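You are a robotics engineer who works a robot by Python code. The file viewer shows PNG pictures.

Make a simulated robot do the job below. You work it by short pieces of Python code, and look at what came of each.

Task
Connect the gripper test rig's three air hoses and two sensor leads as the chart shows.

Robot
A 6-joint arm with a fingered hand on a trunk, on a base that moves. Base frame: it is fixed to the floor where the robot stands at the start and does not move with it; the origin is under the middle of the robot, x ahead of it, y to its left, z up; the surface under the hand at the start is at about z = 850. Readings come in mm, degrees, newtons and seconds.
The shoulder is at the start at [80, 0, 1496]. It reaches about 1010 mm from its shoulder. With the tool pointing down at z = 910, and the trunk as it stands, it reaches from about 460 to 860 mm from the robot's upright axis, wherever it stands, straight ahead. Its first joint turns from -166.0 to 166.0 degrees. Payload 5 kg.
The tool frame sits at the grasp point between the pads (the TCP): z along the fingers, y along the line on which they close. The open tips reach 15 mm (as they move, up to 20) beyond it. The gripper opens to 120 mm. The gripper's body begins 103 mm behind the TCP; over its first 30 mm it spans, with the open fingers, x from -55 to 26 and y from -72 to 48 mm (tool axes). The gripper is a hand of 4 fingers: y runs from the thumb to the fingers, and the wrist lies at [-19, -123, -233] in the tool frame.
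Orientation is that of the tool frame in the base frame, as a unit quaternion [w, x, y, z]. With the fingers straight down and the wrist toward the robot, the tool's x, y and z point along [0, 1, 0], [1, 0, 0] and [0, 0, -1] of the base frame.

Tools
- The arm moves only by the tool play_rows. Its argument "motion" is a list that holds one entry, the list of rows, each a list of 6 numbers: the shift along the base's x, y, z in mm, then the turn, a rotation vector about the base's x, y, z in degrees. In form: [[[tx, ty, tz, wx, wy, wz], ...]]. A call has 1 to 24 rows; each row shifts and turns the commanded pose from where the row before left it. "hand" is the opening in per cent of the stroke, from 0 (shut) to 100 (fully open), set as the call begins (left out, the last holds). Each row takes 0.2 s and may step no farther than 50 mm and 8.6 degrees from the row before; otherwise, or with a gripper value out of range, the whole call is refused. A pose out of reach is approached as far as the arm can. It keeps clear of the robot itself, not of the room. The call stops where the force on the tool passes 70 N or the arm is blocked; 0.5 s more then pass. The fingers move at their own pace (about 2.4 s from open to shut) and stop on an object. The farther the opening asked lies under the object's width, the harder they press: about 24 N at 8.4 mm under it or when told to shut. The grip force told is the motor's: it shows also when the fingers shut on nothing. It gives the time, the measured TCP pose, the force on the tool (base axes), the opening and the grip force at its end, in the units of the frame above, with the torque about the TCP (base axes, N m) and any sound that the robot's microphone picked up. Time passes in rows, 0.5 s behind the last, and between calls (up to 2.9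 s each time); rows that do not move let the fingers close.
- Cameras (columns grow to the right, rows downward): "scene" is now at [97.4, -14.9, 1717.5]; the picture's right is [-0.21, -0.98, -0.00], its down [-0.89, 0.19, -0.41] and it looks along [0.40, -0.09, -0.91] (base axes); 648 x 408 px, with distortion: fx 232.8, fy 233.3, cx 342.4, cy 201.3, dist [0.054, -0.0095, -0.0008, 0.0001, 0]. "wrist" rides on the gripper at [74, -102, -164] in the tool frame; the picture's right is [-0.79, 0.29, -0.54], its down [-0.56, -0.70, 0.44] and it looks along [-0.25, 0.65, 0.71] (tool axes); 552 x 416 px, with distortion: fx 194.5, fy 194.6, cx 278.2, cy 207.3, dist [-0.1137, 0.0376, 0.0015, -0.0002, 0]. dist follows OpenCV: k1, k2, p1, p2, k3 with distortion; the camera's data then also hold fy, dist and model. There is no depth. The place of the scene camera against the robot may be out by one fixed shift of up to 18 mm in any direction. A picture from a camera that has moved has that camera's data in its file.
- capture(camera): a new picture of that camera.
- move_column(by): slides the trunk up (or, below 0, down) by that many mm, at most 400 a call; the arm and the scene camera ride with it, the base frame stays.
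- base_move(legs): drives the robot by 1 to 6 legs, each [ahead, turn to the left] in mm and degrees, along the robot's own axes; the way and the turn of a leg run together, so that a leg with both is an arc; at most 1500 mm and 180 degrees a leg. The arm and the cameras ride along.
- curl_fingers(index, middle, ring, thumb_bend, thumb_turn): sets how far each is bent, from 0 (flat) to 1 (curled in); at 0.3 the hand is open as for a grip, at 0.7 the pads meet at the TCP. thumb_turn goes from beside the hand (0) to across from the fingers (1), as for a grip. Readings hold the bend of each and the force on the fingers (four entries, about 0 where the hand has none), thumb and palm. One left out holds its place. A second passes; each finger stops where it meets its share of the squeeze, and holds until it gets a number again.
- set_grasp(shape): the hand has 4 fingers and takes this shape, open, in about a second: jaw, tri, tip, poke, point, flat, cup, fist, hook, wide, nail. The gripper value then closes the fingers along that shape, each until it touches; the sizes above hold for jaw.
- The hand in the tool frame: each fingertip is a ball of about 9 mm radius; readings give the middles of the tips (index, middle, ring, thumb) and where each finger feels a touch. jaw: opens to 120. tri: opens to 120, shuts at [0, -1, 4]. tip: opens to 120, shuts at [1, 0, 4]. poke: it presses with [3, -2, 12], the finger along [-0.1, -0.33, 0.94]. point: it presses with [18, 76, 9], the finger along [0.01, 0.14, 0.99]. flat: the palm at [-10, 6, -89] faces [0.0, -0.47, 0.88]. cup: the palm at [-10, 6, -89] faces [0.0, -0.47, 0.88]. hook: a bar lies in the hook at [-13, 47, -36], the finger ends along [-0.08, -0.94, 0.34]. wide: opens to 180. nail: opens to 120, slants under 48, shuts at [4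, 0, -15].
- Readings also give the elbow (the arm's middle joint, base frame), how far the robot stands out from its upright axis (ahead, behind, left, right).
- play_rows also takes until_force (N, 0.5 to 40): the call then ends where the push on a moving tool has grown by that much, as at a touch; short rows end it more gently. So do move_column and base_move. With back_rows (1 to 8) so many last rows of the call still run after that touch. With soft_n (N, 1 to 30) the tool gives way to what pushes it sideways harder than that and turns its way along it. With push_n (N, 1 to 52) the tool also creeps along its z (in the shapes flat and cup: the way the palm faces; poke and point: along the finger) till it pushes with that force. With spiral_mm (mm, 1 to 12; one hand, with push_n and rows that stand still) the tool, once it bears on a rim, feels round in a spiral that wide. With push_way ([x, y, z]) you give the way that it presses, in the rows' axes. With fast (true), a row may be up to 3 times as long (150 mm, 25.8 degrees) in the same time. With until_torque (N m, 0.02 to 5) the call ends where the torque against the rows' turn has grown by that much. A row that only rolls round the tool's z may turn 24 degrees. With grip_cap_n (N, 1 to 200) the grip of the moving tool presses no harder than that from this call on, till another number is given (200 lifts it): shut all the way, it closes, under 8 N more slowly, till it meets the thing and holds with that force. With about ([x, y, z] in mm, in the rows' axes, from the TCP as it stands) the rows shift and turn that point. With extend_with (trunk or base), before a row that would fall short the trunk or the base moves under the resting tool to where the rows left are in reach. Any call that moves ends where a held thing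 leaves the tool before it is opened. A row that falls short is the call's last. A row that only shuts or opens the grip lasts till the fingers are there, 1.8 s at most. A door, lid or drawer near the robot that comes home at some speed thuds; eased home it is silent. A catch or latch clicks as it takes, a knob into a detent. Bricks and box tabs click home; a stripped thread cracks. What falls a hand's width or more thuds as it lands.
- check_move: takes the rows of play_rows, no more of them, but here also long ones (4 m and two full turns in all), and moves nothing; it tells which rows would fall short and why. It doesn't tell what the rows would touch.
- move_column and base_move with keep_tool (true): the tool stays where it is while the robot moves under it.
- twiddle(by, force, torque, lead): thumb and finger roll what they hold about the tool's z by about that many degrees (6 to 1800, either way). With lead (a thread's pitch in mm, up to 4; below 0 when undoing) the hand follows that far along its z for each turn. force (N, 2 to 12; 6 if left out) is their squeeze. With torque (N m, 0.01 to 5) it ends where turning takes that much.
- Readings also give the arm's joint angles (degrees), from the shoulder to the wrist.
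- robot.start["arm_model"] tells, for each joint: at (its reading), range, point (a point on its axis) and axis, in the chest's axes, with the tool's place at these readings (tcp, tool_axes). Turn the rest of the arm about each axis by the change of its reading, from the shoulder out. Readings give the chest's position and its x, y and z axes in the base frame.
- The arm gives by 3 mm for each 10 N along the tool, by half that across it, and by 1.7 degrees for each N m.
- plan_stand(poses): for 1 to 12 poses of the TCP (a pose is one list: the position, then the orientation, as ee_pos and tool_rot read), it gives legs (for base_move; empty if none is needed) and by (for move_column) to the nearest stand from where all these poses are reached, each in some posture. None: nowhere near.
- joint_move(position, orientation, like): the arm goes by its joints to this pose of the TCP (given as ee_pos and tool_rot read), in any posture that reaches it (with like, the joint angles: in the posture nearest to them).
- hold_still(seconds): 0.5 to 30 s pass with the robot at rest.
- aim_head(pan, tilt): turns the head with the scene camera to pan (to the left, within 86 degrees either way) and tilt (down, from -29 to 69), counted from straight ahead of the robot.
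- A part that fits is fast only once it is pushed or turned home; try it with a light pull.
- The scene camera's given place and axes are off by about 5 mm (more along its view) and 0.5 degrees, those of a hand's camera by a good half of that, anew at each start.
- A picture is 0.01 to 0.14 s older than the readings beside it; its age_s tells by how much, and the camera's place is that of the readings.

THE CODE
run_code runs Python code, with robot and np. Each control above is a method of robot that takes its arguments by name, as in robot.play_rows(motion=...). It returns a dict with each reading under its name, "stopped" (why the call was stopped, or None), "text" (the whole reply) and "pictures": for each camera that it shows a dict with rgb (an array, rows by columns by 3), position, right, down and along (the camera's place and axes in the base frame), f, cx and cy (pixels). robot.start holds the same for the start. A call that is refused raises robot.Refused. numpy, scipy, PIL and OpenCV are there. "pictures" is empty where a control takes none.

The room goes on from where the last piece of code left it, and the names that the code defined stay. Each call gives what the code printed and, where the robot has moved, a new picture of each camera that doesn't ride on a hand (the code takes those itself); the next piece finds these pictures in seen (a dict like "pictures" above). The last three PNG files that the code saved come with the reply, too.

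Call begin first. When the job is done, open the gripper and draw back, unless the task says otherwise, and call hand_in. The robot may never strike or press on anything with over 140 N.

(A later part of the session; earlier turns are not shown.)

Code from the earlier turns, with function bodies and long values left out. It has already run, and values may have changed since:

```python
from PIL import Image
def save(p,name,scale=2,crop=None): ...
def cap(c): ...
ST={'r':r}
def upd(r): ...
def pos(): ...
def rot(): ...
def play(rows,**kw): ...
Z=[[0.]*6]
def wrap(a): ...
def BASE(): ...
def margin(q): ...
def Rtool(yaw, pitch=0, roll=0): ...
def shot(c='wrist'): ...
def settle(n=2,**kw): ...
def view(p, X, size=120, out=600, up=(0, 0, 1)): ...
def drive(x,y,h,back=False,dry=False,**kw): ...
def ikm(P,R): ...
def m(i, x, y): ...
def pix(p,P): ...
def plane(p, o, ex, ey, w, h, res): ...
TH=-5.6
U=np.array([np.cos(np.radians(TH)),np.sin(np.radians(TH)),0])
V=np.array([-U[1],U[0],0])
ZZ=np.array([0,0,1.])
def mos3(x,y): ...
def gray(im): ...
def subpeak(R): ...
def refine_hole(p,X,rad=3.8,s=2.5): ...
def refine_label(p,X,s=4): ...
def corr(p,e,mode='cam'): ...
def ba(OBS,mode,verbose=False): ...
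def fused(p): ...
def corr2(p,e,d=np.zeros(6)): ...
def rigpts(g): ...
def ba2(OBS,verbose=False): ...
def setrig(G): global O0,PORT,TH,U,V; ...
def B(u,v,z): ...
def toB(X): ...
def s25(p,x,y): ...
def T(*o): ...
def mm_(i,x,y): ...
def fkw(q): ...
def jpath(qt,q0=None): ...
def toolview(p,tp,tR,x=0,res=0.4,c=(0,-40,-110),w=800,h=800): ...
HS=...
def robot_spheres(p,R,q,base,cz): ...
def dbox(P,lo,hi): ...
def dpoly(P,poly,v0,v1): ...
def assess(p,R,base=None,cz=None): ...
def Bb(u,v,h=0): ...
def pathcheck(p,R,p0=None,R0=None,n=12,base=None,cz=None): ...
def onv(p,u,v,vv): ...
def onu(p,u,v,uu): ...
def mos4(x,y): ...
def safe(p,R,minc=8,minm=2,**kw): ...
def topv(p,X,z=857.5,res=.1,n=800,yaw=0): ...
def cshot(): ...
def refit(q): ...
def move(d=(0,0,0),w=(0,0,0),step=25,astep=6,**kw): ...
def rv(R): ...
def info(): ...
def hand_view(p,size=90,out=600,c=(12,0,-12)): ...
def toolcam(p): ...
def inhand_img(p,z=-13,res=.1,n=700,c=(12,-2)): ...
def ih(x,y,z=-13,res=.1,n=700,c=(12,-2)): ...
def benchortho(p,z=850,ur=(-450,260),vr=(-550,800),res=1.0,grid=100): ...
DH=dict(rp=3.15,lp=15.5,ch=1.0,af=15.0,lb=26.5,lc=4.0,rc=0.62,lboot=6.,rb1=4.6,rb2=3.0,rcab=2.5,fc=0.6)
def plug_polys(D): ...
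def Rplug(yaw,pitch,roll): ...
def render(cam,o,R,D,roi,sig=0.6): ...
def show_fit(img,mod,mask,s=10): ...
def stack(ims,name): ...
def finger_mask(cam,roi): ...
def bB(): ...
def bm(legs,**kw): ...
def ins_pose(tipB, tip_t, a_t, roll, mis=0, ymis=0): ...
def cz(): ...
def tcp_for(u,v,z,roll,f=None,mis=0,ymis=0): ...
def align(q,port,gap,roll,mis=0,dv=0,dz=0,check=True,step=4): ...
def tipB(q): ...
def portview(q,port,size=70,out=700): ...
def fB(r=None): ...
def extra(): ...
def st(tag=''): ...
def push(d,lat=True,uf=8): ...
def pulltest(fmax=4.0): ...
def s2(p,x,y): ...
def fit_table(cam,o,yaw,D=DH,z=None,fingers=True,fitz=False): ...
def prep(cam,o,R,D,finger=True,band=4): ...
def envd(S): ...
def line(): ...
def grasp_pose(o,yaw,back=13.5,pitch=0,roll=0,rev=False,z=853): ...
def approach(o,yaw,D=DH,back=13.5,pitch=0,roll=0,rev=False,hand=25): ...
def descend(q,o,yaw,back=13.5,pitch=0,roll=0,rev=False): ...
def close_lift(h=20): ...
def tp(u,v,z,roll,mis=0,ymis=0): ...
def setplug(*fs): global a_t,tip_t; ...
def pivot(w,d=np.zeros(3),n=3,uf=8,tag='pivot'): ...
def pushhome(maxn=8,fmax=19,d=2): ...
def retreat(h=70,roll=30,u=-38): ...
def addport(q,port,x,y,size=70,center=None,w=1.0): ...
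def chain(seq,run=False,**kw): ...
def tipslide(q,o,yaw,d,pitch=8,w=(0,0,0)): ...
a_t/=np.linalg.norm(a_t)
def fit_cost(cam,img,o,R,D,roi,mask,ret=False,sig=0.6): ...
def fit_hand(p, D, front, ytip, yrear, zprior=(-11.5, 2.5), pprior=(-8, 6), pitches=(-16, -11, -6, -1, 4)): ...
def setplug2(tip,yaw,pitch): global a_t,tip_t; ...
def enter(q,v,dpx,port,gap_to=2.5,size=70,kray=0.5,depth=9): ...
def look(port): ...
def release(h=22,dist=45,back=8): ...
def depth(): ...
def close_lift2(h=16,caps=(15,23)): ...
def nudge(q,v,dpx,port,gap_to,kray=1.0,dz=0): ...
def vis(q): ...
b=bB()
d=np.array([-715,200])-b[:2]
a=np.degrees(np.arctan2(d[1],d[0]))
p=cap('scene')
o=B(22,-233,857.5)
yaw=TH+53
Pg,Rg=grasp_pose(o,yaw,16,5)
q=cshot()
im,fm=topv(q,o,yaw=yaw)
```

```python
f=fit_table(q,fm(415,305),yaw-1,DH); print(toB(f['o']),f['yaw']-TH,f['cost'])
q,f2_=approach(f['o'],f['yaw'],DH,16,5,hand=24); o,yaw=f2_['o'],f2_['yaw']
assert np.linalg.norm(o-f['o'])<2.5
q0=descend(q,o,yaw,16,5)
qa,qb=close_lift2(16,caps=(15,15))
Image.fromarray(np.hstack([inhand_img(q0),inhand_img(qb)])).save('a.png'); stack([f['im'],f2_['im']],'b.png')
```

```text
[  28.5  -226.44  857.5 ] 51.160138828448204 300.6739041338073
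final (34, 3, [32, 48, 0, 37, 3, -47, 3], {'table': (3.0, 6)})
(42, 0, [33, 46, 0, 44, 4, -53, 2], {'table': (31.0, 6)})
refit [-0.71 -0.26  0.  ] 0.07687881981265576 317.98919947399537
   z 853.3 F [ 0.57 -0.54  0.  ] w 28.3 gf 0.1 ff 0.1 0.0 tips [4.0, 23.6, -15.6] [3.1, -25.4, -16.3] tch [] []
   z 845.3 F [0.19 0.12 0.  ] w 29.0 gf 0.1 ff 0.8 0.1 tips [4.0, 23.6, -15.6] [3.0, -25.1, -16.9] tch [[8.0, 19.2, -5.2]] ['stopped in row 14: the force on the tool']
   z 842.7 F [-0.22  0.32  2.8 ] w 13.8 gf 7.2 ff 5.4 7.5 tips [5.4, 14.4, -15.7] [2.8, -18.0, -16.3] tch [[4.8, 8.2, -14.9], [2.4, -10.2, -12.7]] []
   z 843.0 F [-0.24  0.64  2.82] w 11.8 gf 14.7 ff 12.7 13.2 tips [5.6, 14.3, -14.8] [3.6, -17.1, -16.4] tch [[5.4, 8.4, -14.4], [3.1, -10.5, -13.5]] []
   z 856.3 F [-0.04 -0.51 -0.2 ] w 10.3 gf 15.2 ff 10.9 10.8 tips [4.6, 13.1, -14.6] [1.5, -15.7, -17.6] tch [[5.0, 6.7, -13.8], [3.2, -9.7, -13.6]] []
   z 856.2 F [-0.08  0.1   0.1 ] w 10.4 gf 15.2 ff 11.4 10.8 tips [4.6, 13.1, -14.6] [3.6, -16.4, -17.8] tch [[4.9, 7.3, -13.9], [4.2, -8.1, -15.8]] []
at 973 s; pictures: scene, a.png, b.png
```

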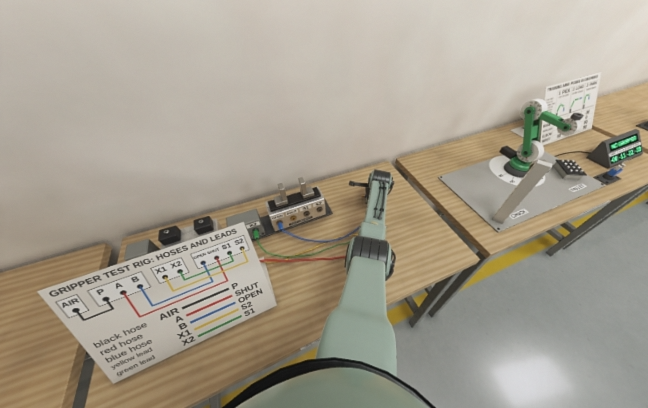

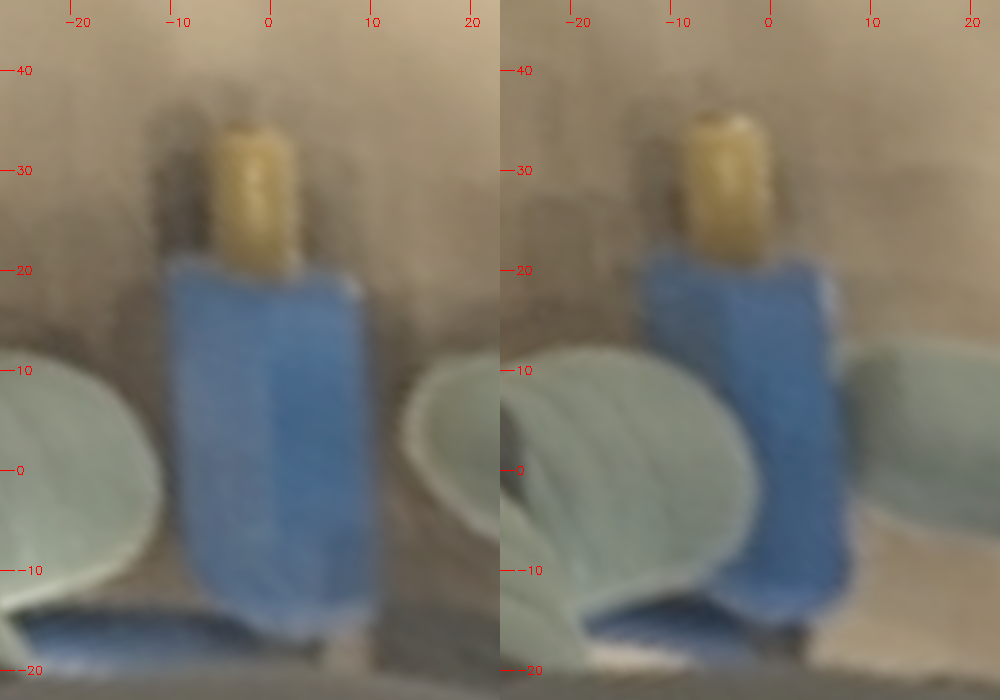

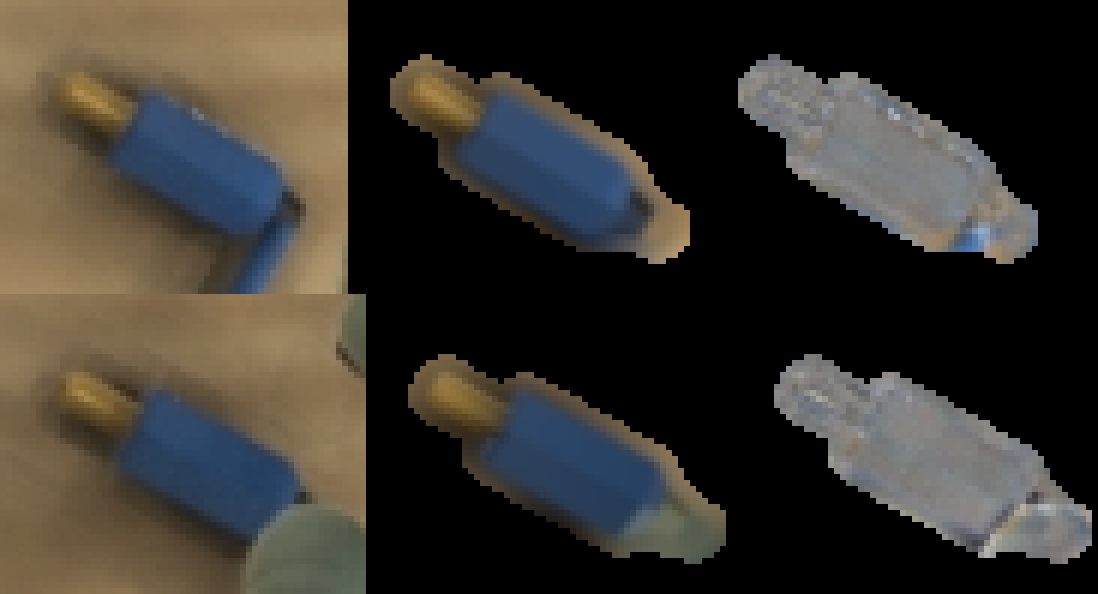

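```python
f1=fit_hand(qb,DH,20.5,-4.8,0,zprior=(-13,2.5)); setplug(f1); Image.fromarray(f1['im']).save('a.png')
print(safe(B(-20,-215,975),Rtool(TH+38,6,0),step=12,astep=3,until_force=5)); line()
upd(robot.move_column(by=158)); print(cz(),toB(pos())); line()
seq=[(B(-65,-50,1140),Rtool(TH+20,10,8)),(B(-30,185,1080),Rtool(TH+0,7,26)),(B(-24,390,1030),Rtool(TH,4,28)),(B(-38,396,965),Rtool(TH,2,28)),tp(-12,398,911,28,3),tp(17,398,911,28,0)]
chain(seq)
```

```text
tip [33.73 -2.33 -9.63] pinch [  3.9   -2.02 -12.78] yaw -0.6 pitch-up -6.0 roll -4 cost 353 prof [36, 10, 0, 15, 59] ymid -1.6
tip_t [33.73 -2.33 -9.63] a [ 0.99 -0.01  0.1 ]
(37, 4, [29, 39, 0, 76, -6, -77, 20], {'table': (14.0, 6)})
   z 974.8 F [ 0.15  0.42 -0.6 ] w 9.8 gf 15.4 ff 11.0 11.2 tips [4.6, 13.1, -14.6] [2.4, -16.8, -17.3] tch [[4.6, 6.8, -13.4], [2.4, -10.4, -13.9]] []
1550.8 [ -23.37 -215.29 1131.6 ]
   z 1131.6 F [ 0.02 -0.2  -0.8 ] w 9.7 gf 15.1 ff 11.0 11.2 tips [4.6, 13.1, -14.6] [2.4, -16.8, -17.3] tch [[5.6, 6.8, -14.4], [3.0, -10.5, -13.7]] []
(14, 2, [16, 27, 0, 100, -16, -100, 46], {})
(5, 3, [-4, 30, 0, 87, -12, -110, 86], {'rig': (55.0, 7)})
(5, 2, [-23, 36, 0, 69, -10, -103, 107], {'chart': (30.0, 16), 'rig': (46.0, 6)})
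(11, 0, [-24, 35, 0, 60, -9, -96, 109], {'chart': (17.0, 17), 'gusset': (43.0, 12), 'rig': (32.0, 7)})
(19, 1, [-25, 36, 0, 47, -9, -85, 115], {'chart': (9.0, 21), 'gusset': (17.0, 12), 'rig': (32.0, 7), 'table': (47.0, 7)})
(30, 0, [-24, 40, 0, 39, -10, -78, 116], {'chart': (9.0, 21), 'gusset': (17.0, 12), 'rig': (10.0, 10), 'table': (45.0, 7)})
at 981 s; pictures: scene, a.png
```

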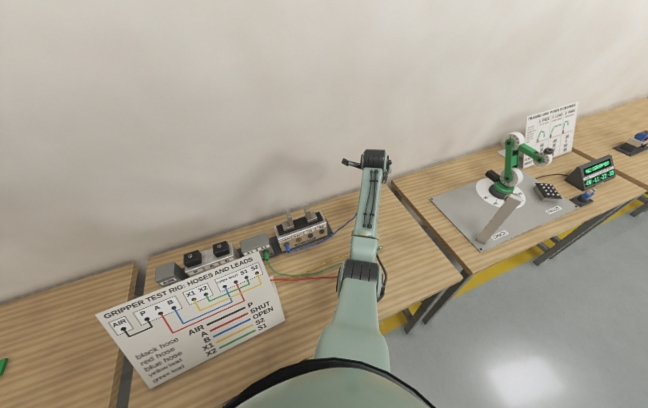

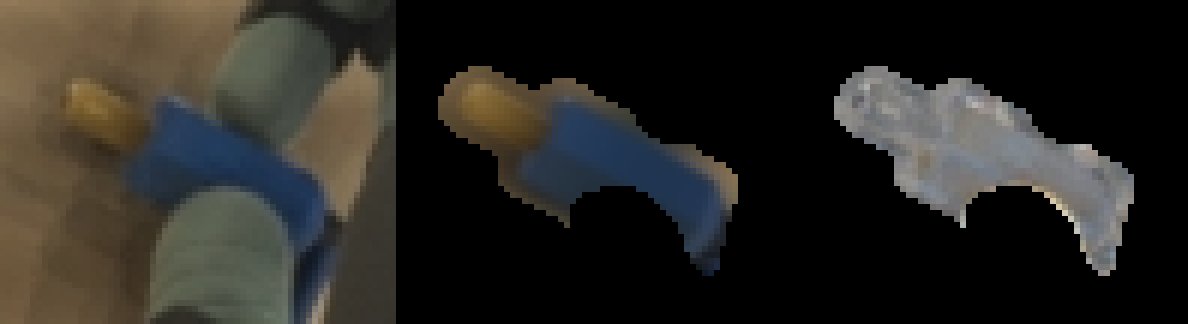

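```python
upd(robot.aim_head(pan=0,tilt=48))
safe(*seq[0],step=15,astep=3,until_force=4); line(); p=cap('scene'); save(p,'a.png',4,crop=(200,130,460,300))
safe(*seq[1],step=15,astep=3,until_force=4); line(); settle(); q=cshot(); save(q,'b.png',2); p=cap('scene'); save(p,'c.png',4,crop=(200,130,460,300))
```

```text
z 1141.8 F [-1.19 -0.14 -1.1 ] w 10.1 gf 15.0 ff 11.2 10.9 tips [5.2, 12.5, -14.4] [4.5, -15.4, -16.7] tch [[4.9, 6.8, -13.0], [4.0, -9.9, -15.0]] []
   z 1078.4 F [-0.41  0.05 -0.4 ] w 10.2 gf 15.0 ff 11.4 11.2 tips [4.8, 13.3, -15.2] [4.5, -15.4, -16.7] tch [[5.1, 6.7, -14.4], [3.9, -9.5, -14.8]] []
at 1002 s; pictures: scene, a.png, b.png, c.png
```

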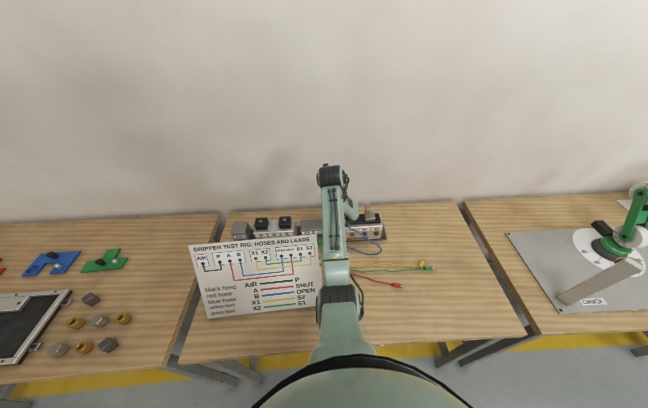

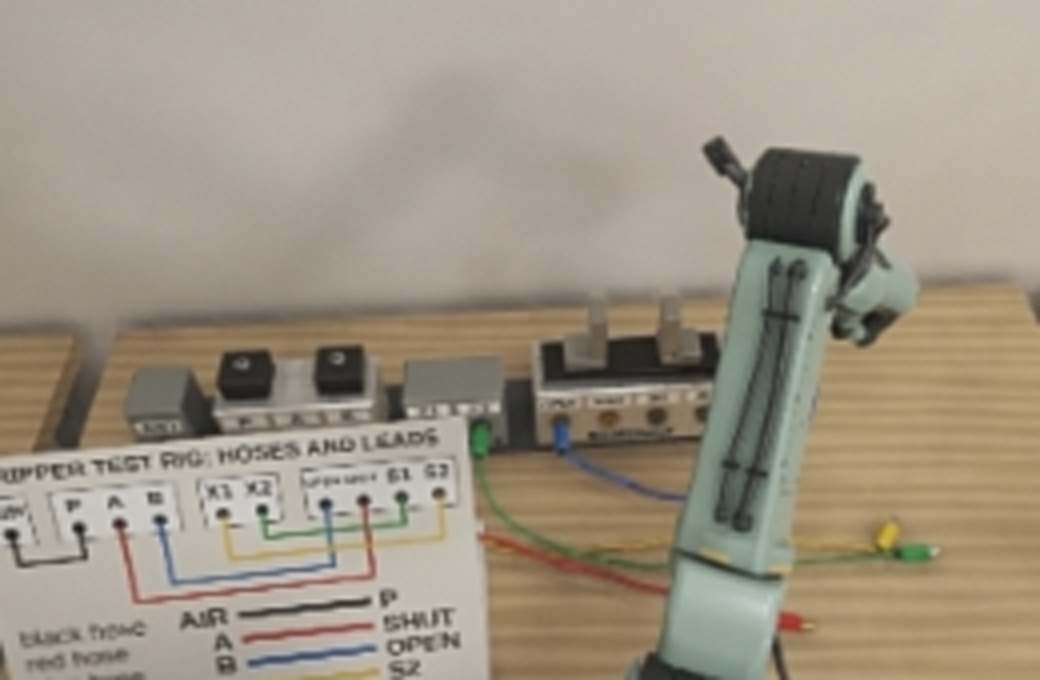

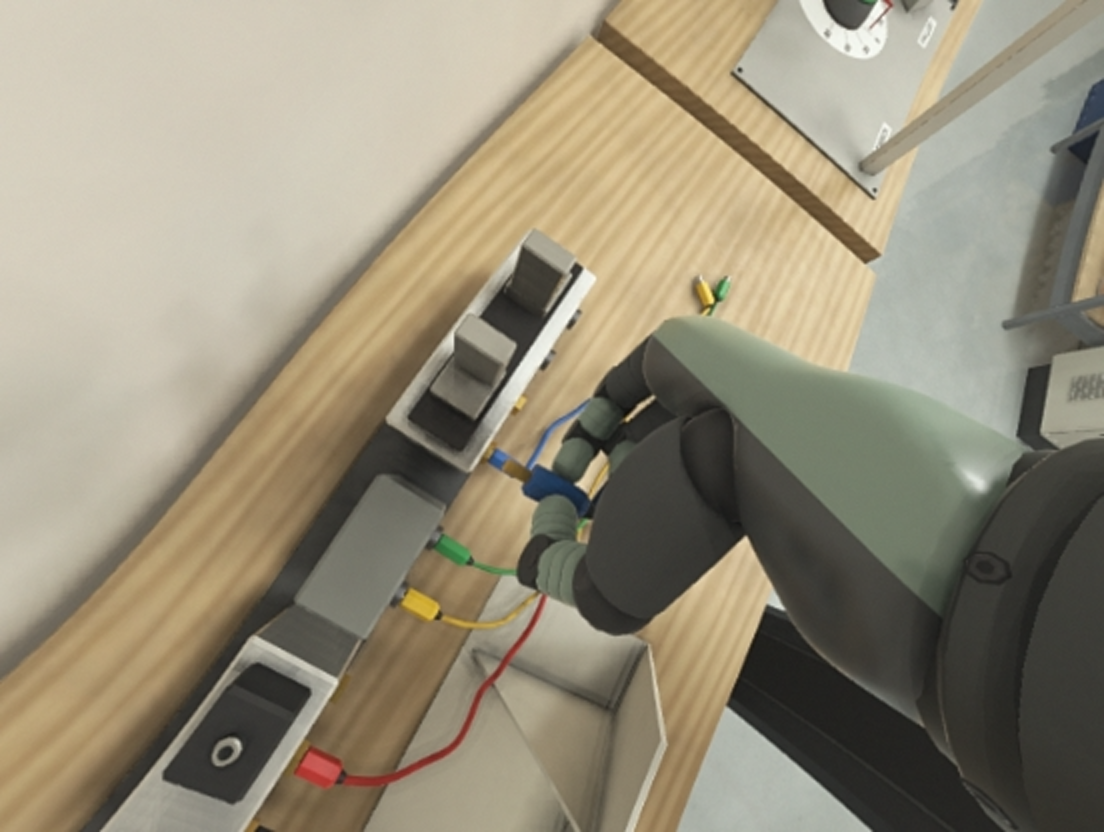

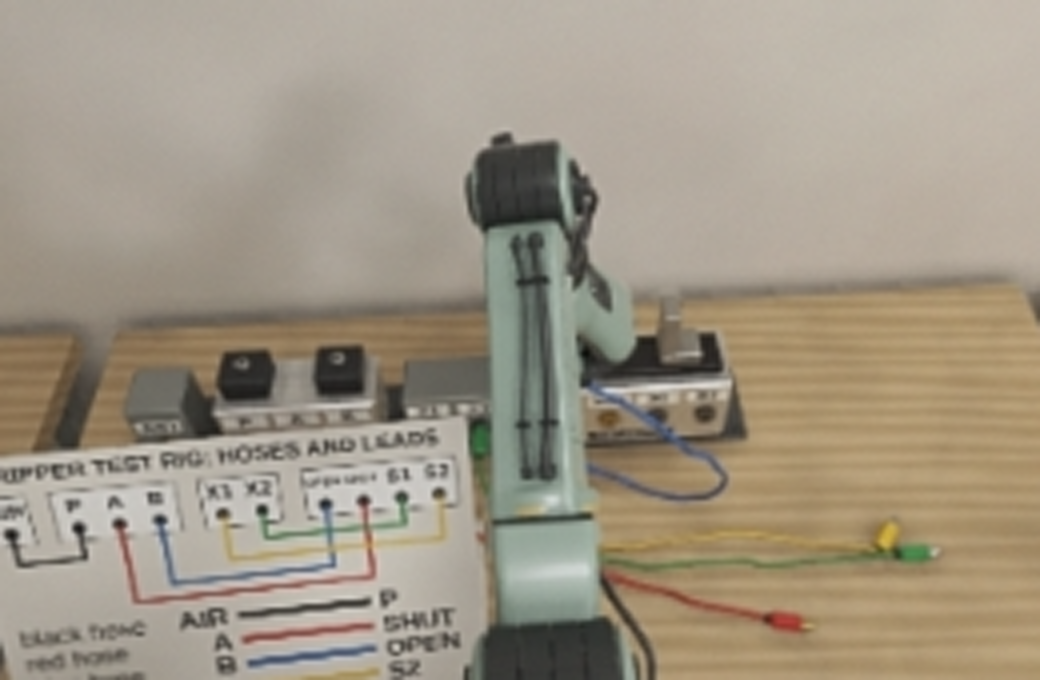

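```python
print(safe(B(-26,400,1060),Rtool(TH,6,28),step=12,astep=3,until_force=4)); line(); settle(); q=cshot(); save(q,'b.png',2); p=cap('scene'); save(p,'c.png',4,crop=(200,130,460,300))
print(pathcheck(B(-26,540,1060),Rtool(TH,6,28)))
```

```text
(5, 1, [-24, 36, 0, 74, -11, -107, 107], {'chart': (33.0, 15), 'rig': (55.0, 7)})
   z 1061.4 F [ 0.24 -1.18  0.7 ] w 9.7 gf 15.4 ff 11.4 11.2 tips [4.8, 13.3, -15.2] [4.5, -15.4, -16.7] tch [[4.1, 7.1, -13.0], [3.5, -8.9, -13.7]] []
(7, 2, [-36, 46, 0, 54, -11, -100, 120], {'chart': (33.0, 15)})
at 1012 s; pictures: scene, b.png, c.png
```

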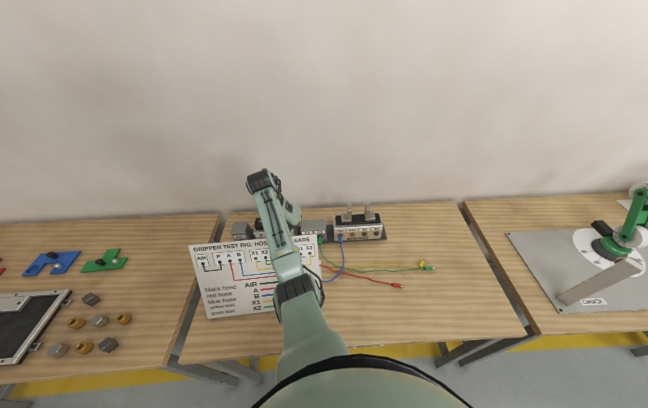

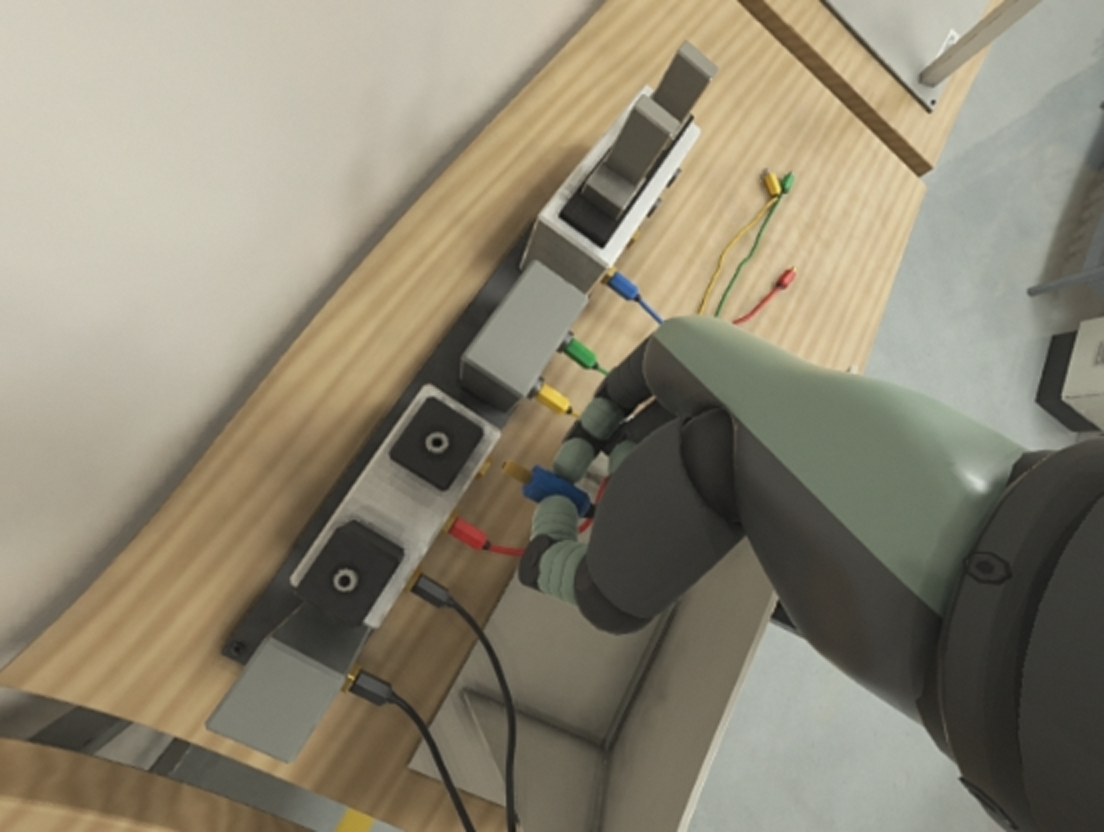

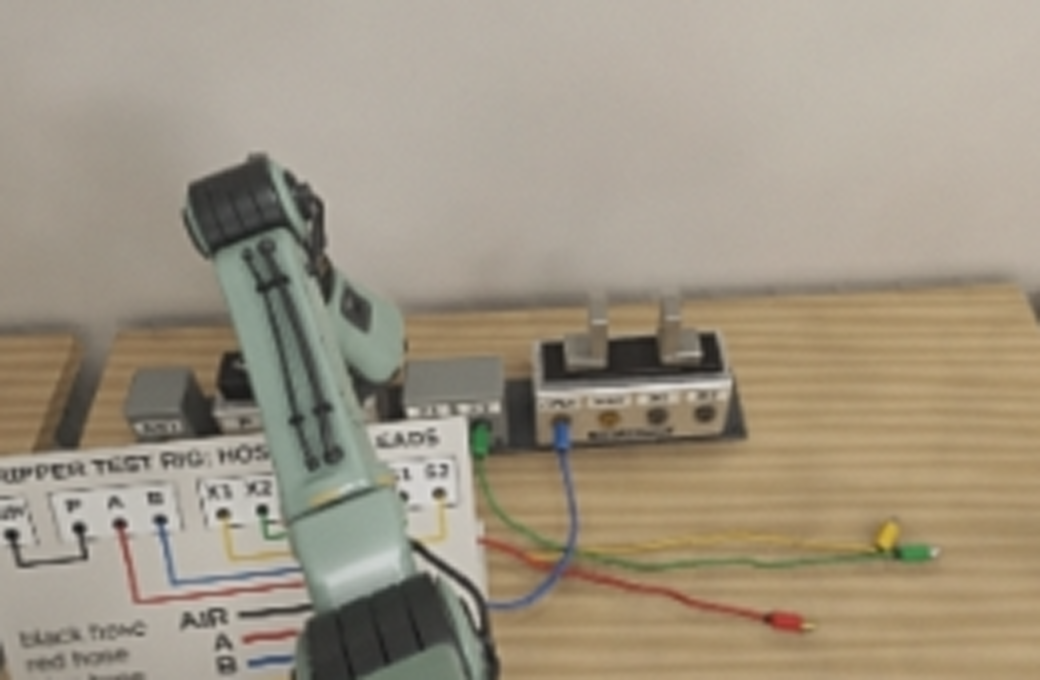

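```python
def plugclear(P,R,v):
    S=np.c_[HS[:,:3]@R.T+P,HS[:,3]]; X=toB(S[:,:3]); 
    d=np.sqrt((X[:,0]-np.clip(X[:,0],-42,0))**2+(X[:,1]-v)**2+(X[:,2]-911)**2)-S[:,3]-8.7
    return round(float(d.min()),1),int(d.argmin())
print(np.round(HS[:16]))
for roll in (10,15,20,24,28):
    P0,R0=tp(-10,398,911,roll,3);P1,R1=tp(17,398,911,roll,0)
    print(roll,plugclear(P0,R0,310),plugclear(P1,R1,310),plugclear(P1,R1,453),pathcheck(P1,R1,P0,R0,n=2))
```

```text
[[   3.  -17.  -16.    9.]
 [   3.  -42.  -24.   11.]
 [   4.  -45.  -42.   12.]
 [   5.  -45.  -62.   14.]
 [   7.  -38.  -85.   17.]
 [   8.  -28. -110.   18.]
 [   4.   14.  -15.    9.]
 [   5.   34.  -24.   10.]
 [   7.   50.  -46.   11.]
 [   8.   45.  -68.   11.]
 [  10.   38.  -90.   13.]
 [ -14.   35.  -40.   11.]
 [ -36.   35.  -45.   11.]
 [ -14.    5.  -40.   10.]
 [ -36.    5.  -48.   10.]
 [ -38.   35.  -90.   14.]]
10 (20.3, 8) (19.4, 8) (5.3, 1) ('unreachable', 0.5)
15 (15.8, 8) (14.9, 8) (8.8, 1) ('unreachable', 1.0)
20 (11.9, 8) (11.1, 8) (12.4, 1) (27, 5, [-27, 44, 0, 30, -18, -77, 121], {'chart': (11.0, 21), 'gusset': (21.0, 12), 'rig': (11.0, 8), 'table': (50.0, 6)})
24 (9.3, 8) (8.8, 8) (15.3, 1) (30, 4, [-26, 42, 0, 36, -14, -78, 118], {'chart': (11.0, 21), 'gusset': (20.0, 12), 'rig': (11.0, 8), 'table': (48.0, 7)})
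28 (7.5, 8) (7.2, 8) (18.2, 1) (30, 3, [-24, 40, 0, 40, -10, -78, 116], {'chart': (11.0, 21), 'gusset': (19.0, 12), 'rig': (10.0, 10), 'table': (45.0, 7)})
at 1012 s; pictures: none, as the robot has not moved
```

```python
print(safe(B(-26,398,1010),Rtool(TH,3,26),step=8,astep=2,until_force=4))
print(safe(B(-39,398,955),Rtool(TH,2,24),step=6,astep=2,until_force=4)); settle(); line()
q=cshot(); f2=fit_hand(q,DH,20.5,-4.8,0,zprior=(-13,2.5)); Image.fromarray(f2['im']).save('b.png'); Image.fromarray(inhand_img(q)).save('a.png'); save(q,'c.png',2)
```

```text
(7, 1, [-24, 37, 0, 64, -12, -101, 108], {'chart': (27.0, 16), 'rig': (37.0, 6)})
(13, 0, [-25, 36, 0, 56, -13, -95, 111], {'chart': (18.0, 17), 'gusset': (41.0, 12), 'rig': (32.0, 7)})
   z 955.5 F [0.26 0.06 0.04] w 9.7 gf 15.0 ff 11.3 11.1 tips [4.8, 13.3, -15.2] [4.5, -15.4, -16.7] tch [[4.5, 6.0, -13.2], [4.4, -9.2, -14.8]] []
tip [33.18 -2.78 -8.43] pinch [  3.32  -2.36 -11.5 ] yaw -0.8 pitch-up -5.9 roll 3 cost 273 prof [32, 4, 1, 16, 62] ymid -1.0
at 1017 s; pictures: scene, b.png, a.png, c.png
```

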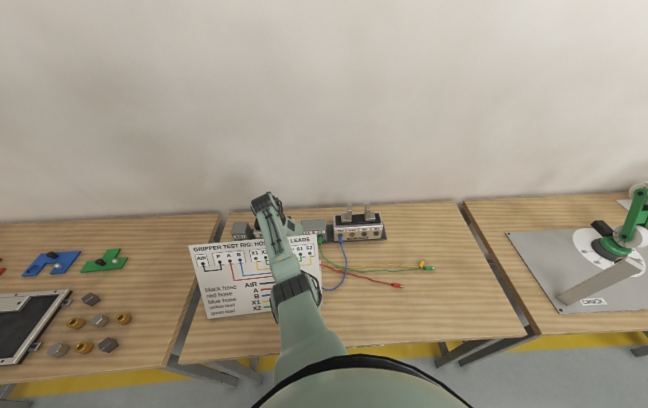

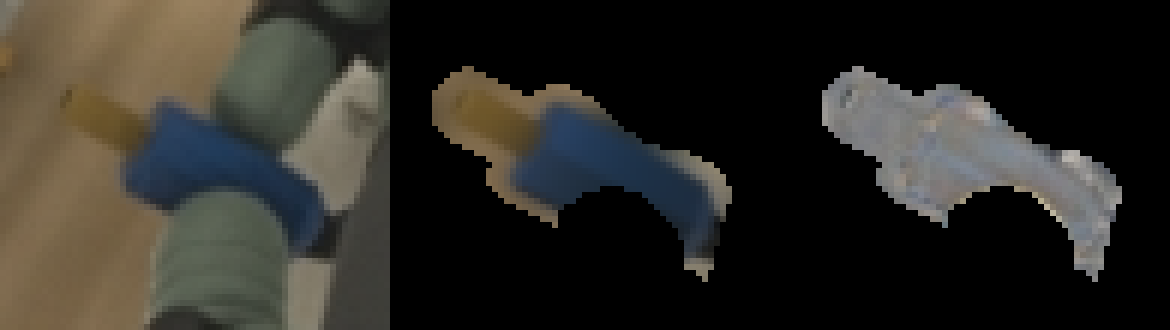

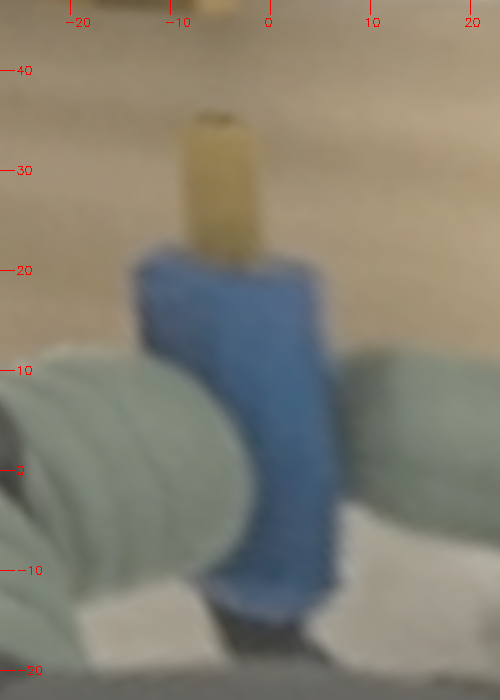

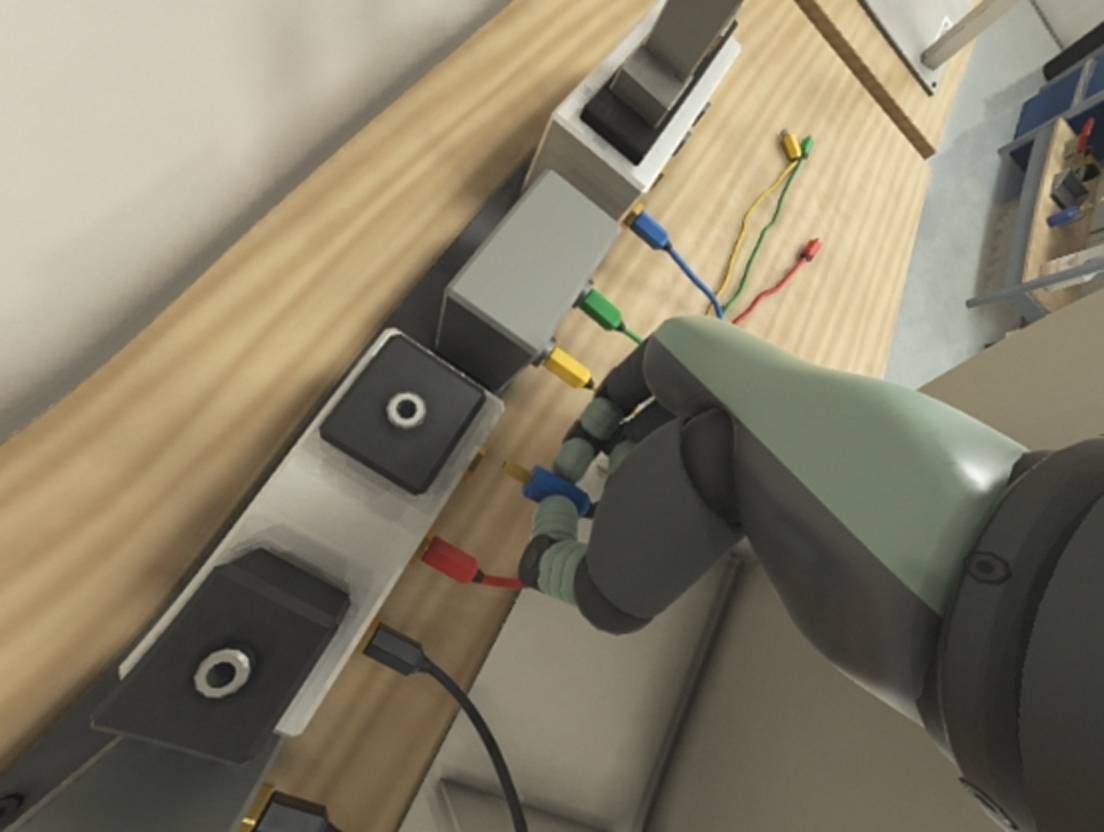

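```python
setplug(f1,f2)
upd(robot.move_column(by=-6,keep_tool=True)); settle()
align(cshot(),'B',10,24,3.5,dz=-0.7); st(); line(); qe,ve=look('B'); print(ST['r']['joint angles'],cz())
```

```text
tip_t [33.46 -2.56 -9.03] a [ 0.99 -0.01  0.1 ]
(19, 3, [-26, 38, 0, 44, -13, -86, 116], {'chart': (13.0, 26), 'gusset': (20.0, 12), 'rig': (31.0, 7), 'table': (50.0, 7)})
 tip [-12.09 396.55 908.54] F [ 0.32 -0.1  -0.24] w 8.6 ff 12.2 12.5 tch [[4.3, 6.7, -13.1], [2.8, -8.8, -13.9]] []
   z 898.3 F [ 0.32 -0.1  -0.24] w 8.6 gf 15.3 ff 12.2 12.5 tips [5.4, 11.9, -14.5] [3.3, -15.8, -17.0] tch [[4.3, 6.7, -13.1], [2.8, -8.8, -13.9]] []
[-11.43 396.2  909.47]
[-26.1, 37.6, 0.0, 44.3, -12.8, -86.2, 116.4] 1546.6
at 1022 s; pictures: scene, a.png
```

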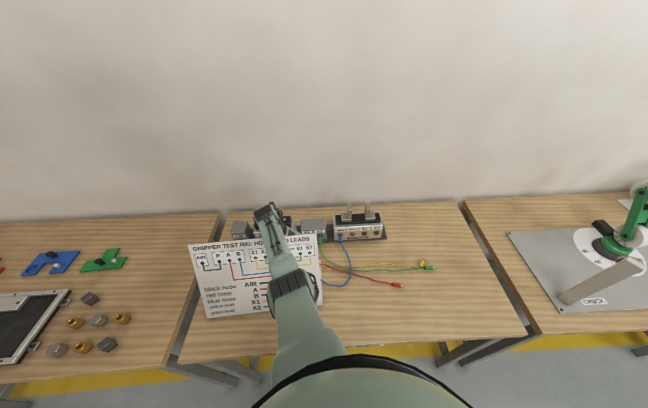

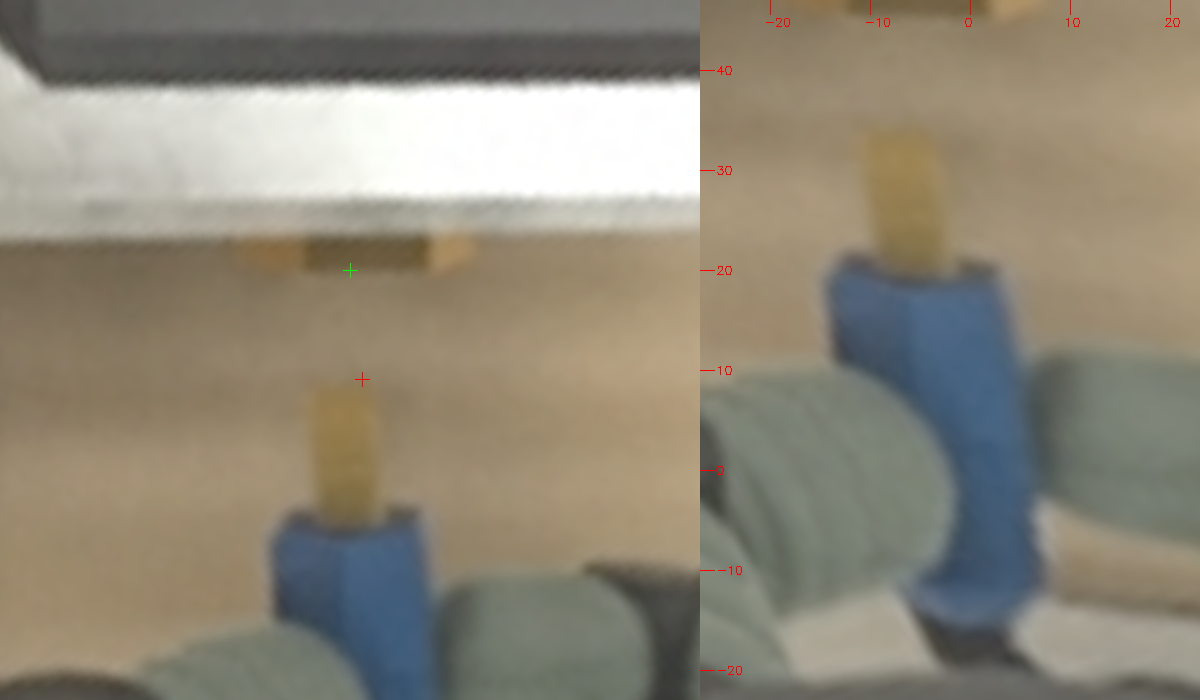

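```python
f3=fit_hand(qe,DH,19.8,-6.6,-0.5,zprior=(-12,2.5)); Image.fromarray(f3['im']).save('b.png'); setplug(f3)
print('a in bench',[round(float((rot()@a_t)@x),3) for x in (U,V,ZZ)])
nudge(qe,ve,14,'B',4,kray=0.7,dz=-1); line(); qe,ve=look('B')
```

```text
tip [32.97 -5.58 -9.13] pinch [  3.64  -3.12 -12.22] yaw -4.8 pitch-up -6.0 roll 5 cost 321 prof [45, 5, 1, 36, 91] ymid -2.0
tip_t [32.97 -5.58 -9.13] a [ 0.99 -0.08  0.1 ]
a in bench [0.997, 0.067, -0.034]
corr [7.8, -1.5, -0.3] ray err 0.7
 tip [ -4.75 399.29 910.7 ] F [ 0.08  0.27 -0.53] w 8.6 ff 12.5 12.8 tch [[4.0, 6.8, -13.5], [2.0, -9.0, -14.0]] []
   z 899.1 F [ 0.08  0.27 -0.53] w 8.6 gf 15.0 ff 12.5 12.8 tips [5.4, 11.9, -14.5] [3.3, -15.8, -17.0] tch [[4.0, 6.8, -13.5], [2.0, -9.0, -14.0]] []
[ -4.54 398.98 910.17]
at 1024 s; pictures: scene, b.png, a.png
```

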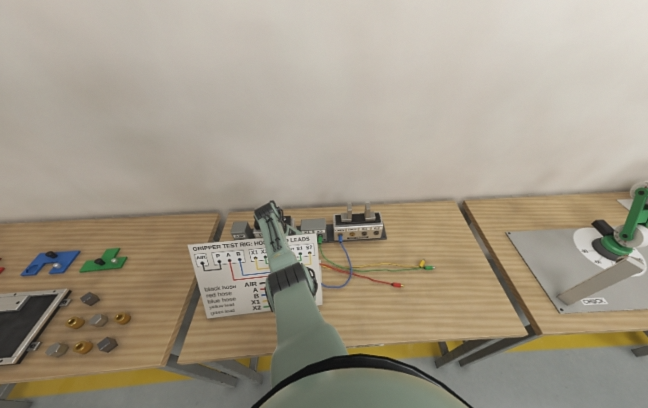

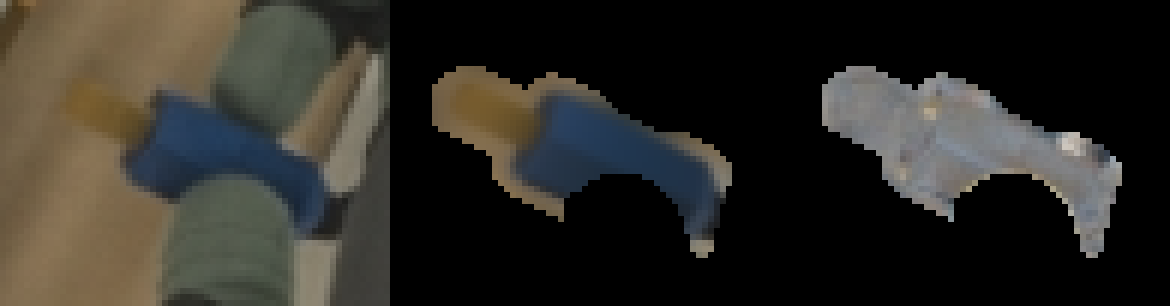

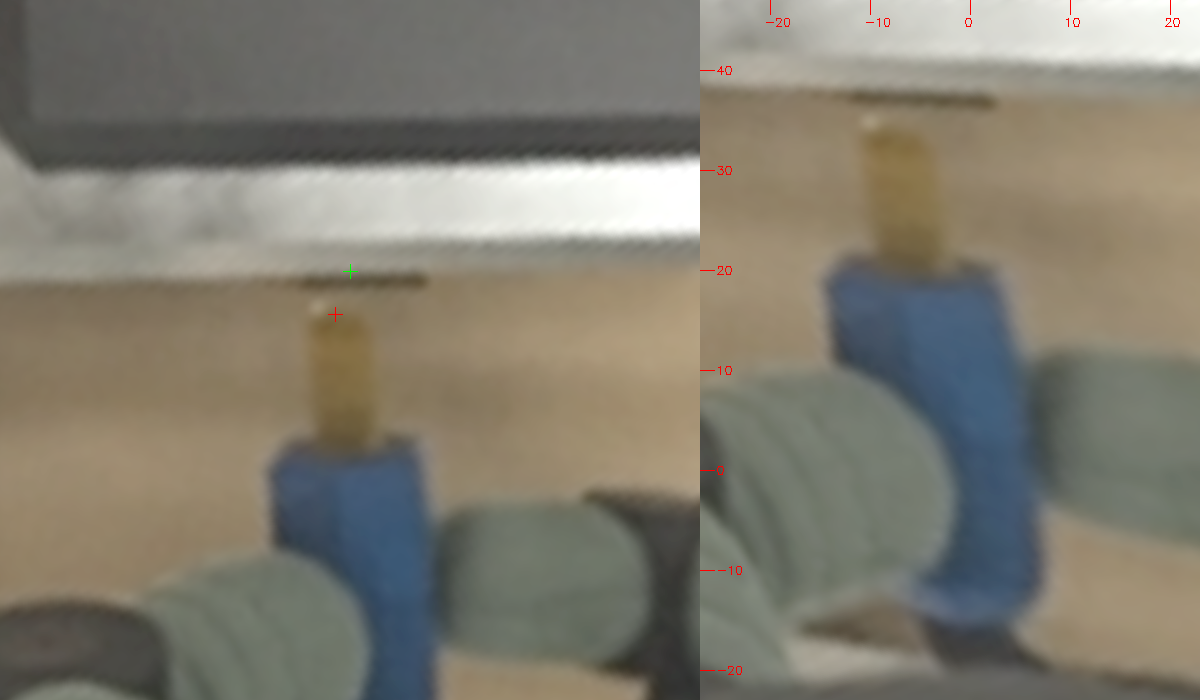

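```python
pivot(-2.0*ZZ-1.0*V,d=-V*1.5,uf=3); qe,ve=look('B')
```

```text
pivot chart 12 tip [ -3.94 398.07 911.03] F [-0.06  0.05 -0.51] w 8.6 ff 12.4 12.9 tch [[3.6, 6.8, -12.6], [3.4, -8.6, -14.2]] []
[ -3.53 397.21 910.69]
at 1026 s; pictures: scene, a.png
```

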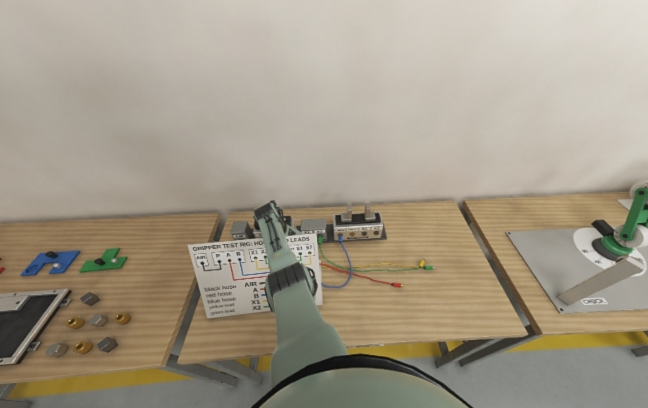

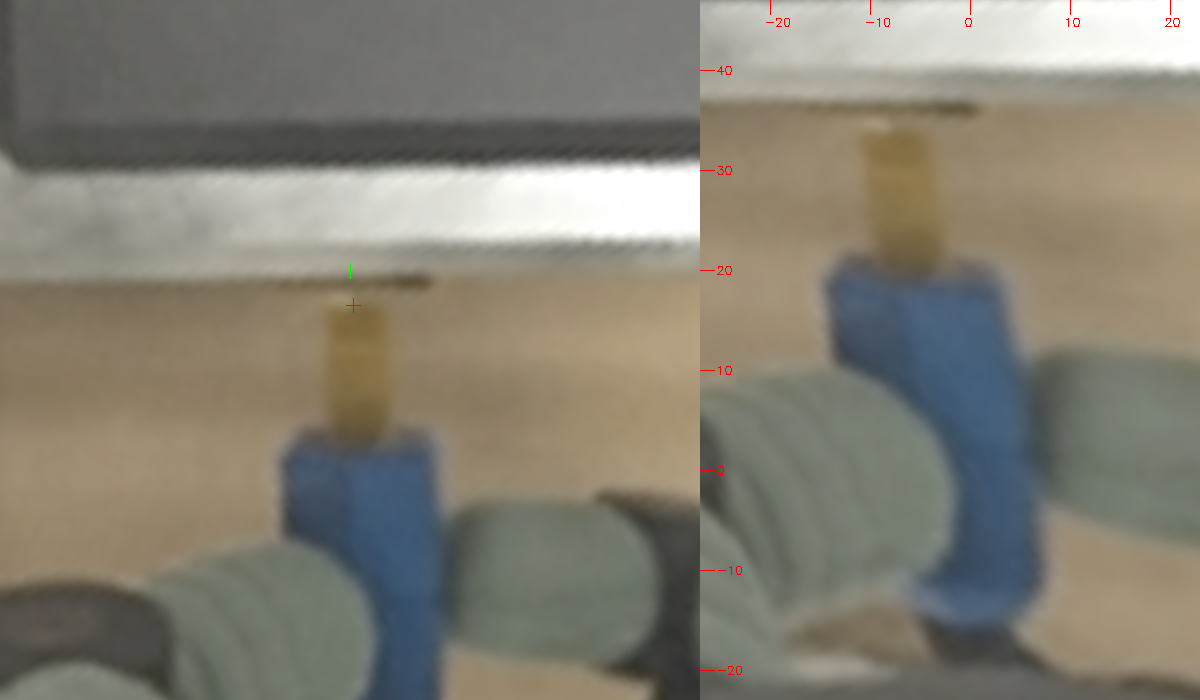

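```python
move(U*10-ZZ*0.8,step=0.6,until_force=1.8); st(); settle(2); st('rest'); line(); qe,ve=look('B')
```

```text
tip [  2.71 398.93 908.85] F [-0.26  0.47  0.6 ] w 8.3 ff 13.3 13.6 tch [[3.0, 5.7, -9.8], [3.9, -9.7, -12.5]] ["stopped in row 14: the force on the tool changed by as much as was asked; the commanded pose now lies on the row's line, as far along as the tool got"]
rest tip [  2.71 398.99 908.76] F [-0.34  0.22  1.28] w 8.3 ff 13.3 13.7 tch [[3.6, 6.4, -9.7], [4.1, -10.5, -12.1]] []
   z 896.9 F [-0.34  0.22  1.28] w 8.3 gf 15.2 ff 13.3 13.7 tips [5.6, 11.7, -14.2] [3.3, -15.8, -17.0] tch [[3.6, 6.4, -9.7], [4.1, -10.5, -12.1]] []
[  3.95 397.61 909.02]
at 1029 s; pictures: scene, a.png
```

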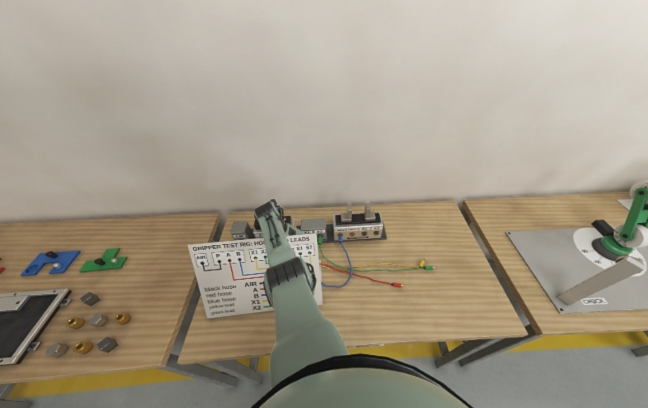

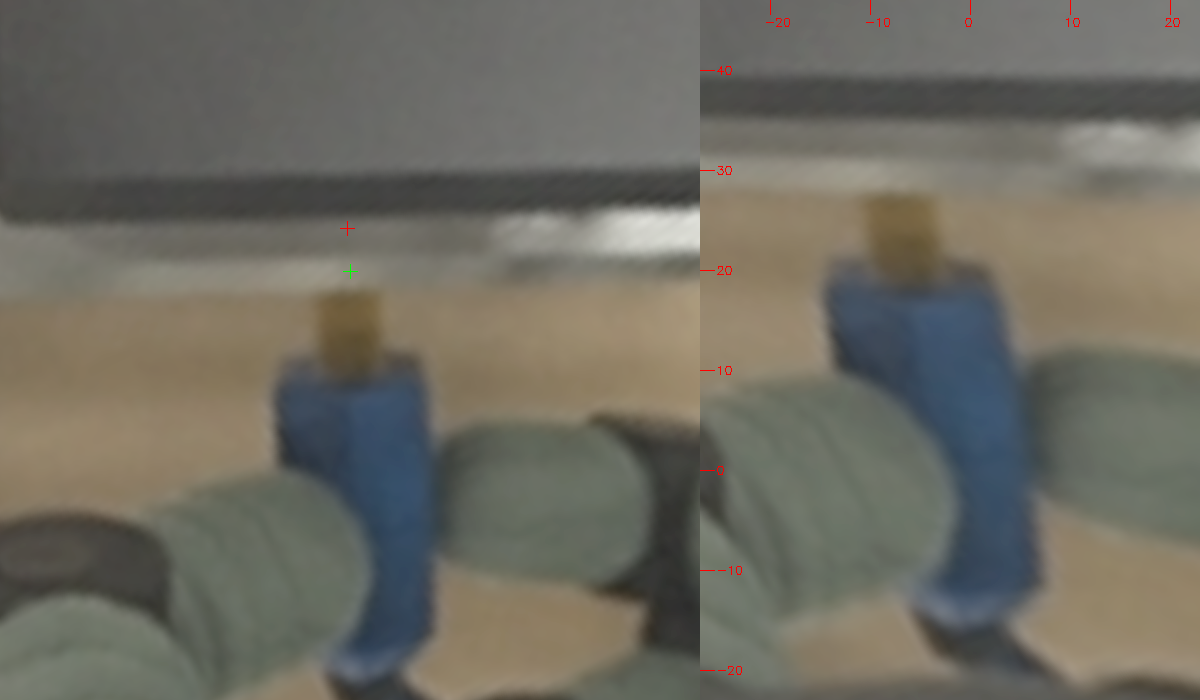

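```python
move(ZZ*1.0+U*1.5,step=0.6,until_force=4); st()
push(2); push(2)
if fB()[0]>-7:
    play(Z*3,hand=0,grip_cap_n=23); st('grip')
qe,ve=look('B'); print(ST['r']['joint angles'])
```

```text
tip [  2.88 399.23 909.17] F [-2.32  0.94  0.1 ] w 8.3 ff 12.8 14.1 tch [[2.7, 6.8, -10.5], [3.7, -10.8, -12.2]] []
push 2.0 tip [  5.64 398.05 910.47] F [-4.    0.33  0.44] w 8.1 ff 12.7 13.9 tch [[3.4, 6.8, -10.9], [4.5, -10.1, -9.9]] []
push 2.0 tip [  6.34 398.04 910.85] F [-3.22  0.84 -0.4 ] w 8.0 ff 12.3 14.5 tch [[3.2, 6.7, -10.0], [3.8, -10.1, -11.0]] []
grip tip [  9.29 399.28 912.11] F [-2.87  0.38  0.14] w 6.1 ff 24.9 25.4 tch [[0.4, 6.4, -8.4], [-0.7, -9.5, -9.7]] []
[  8.97 398.16 911.52]
[-25.5, 42.8, 0.0, 34.6, -13.1, -81.5, 118.7]
at 1034 s; pictures: scene, a.png
```

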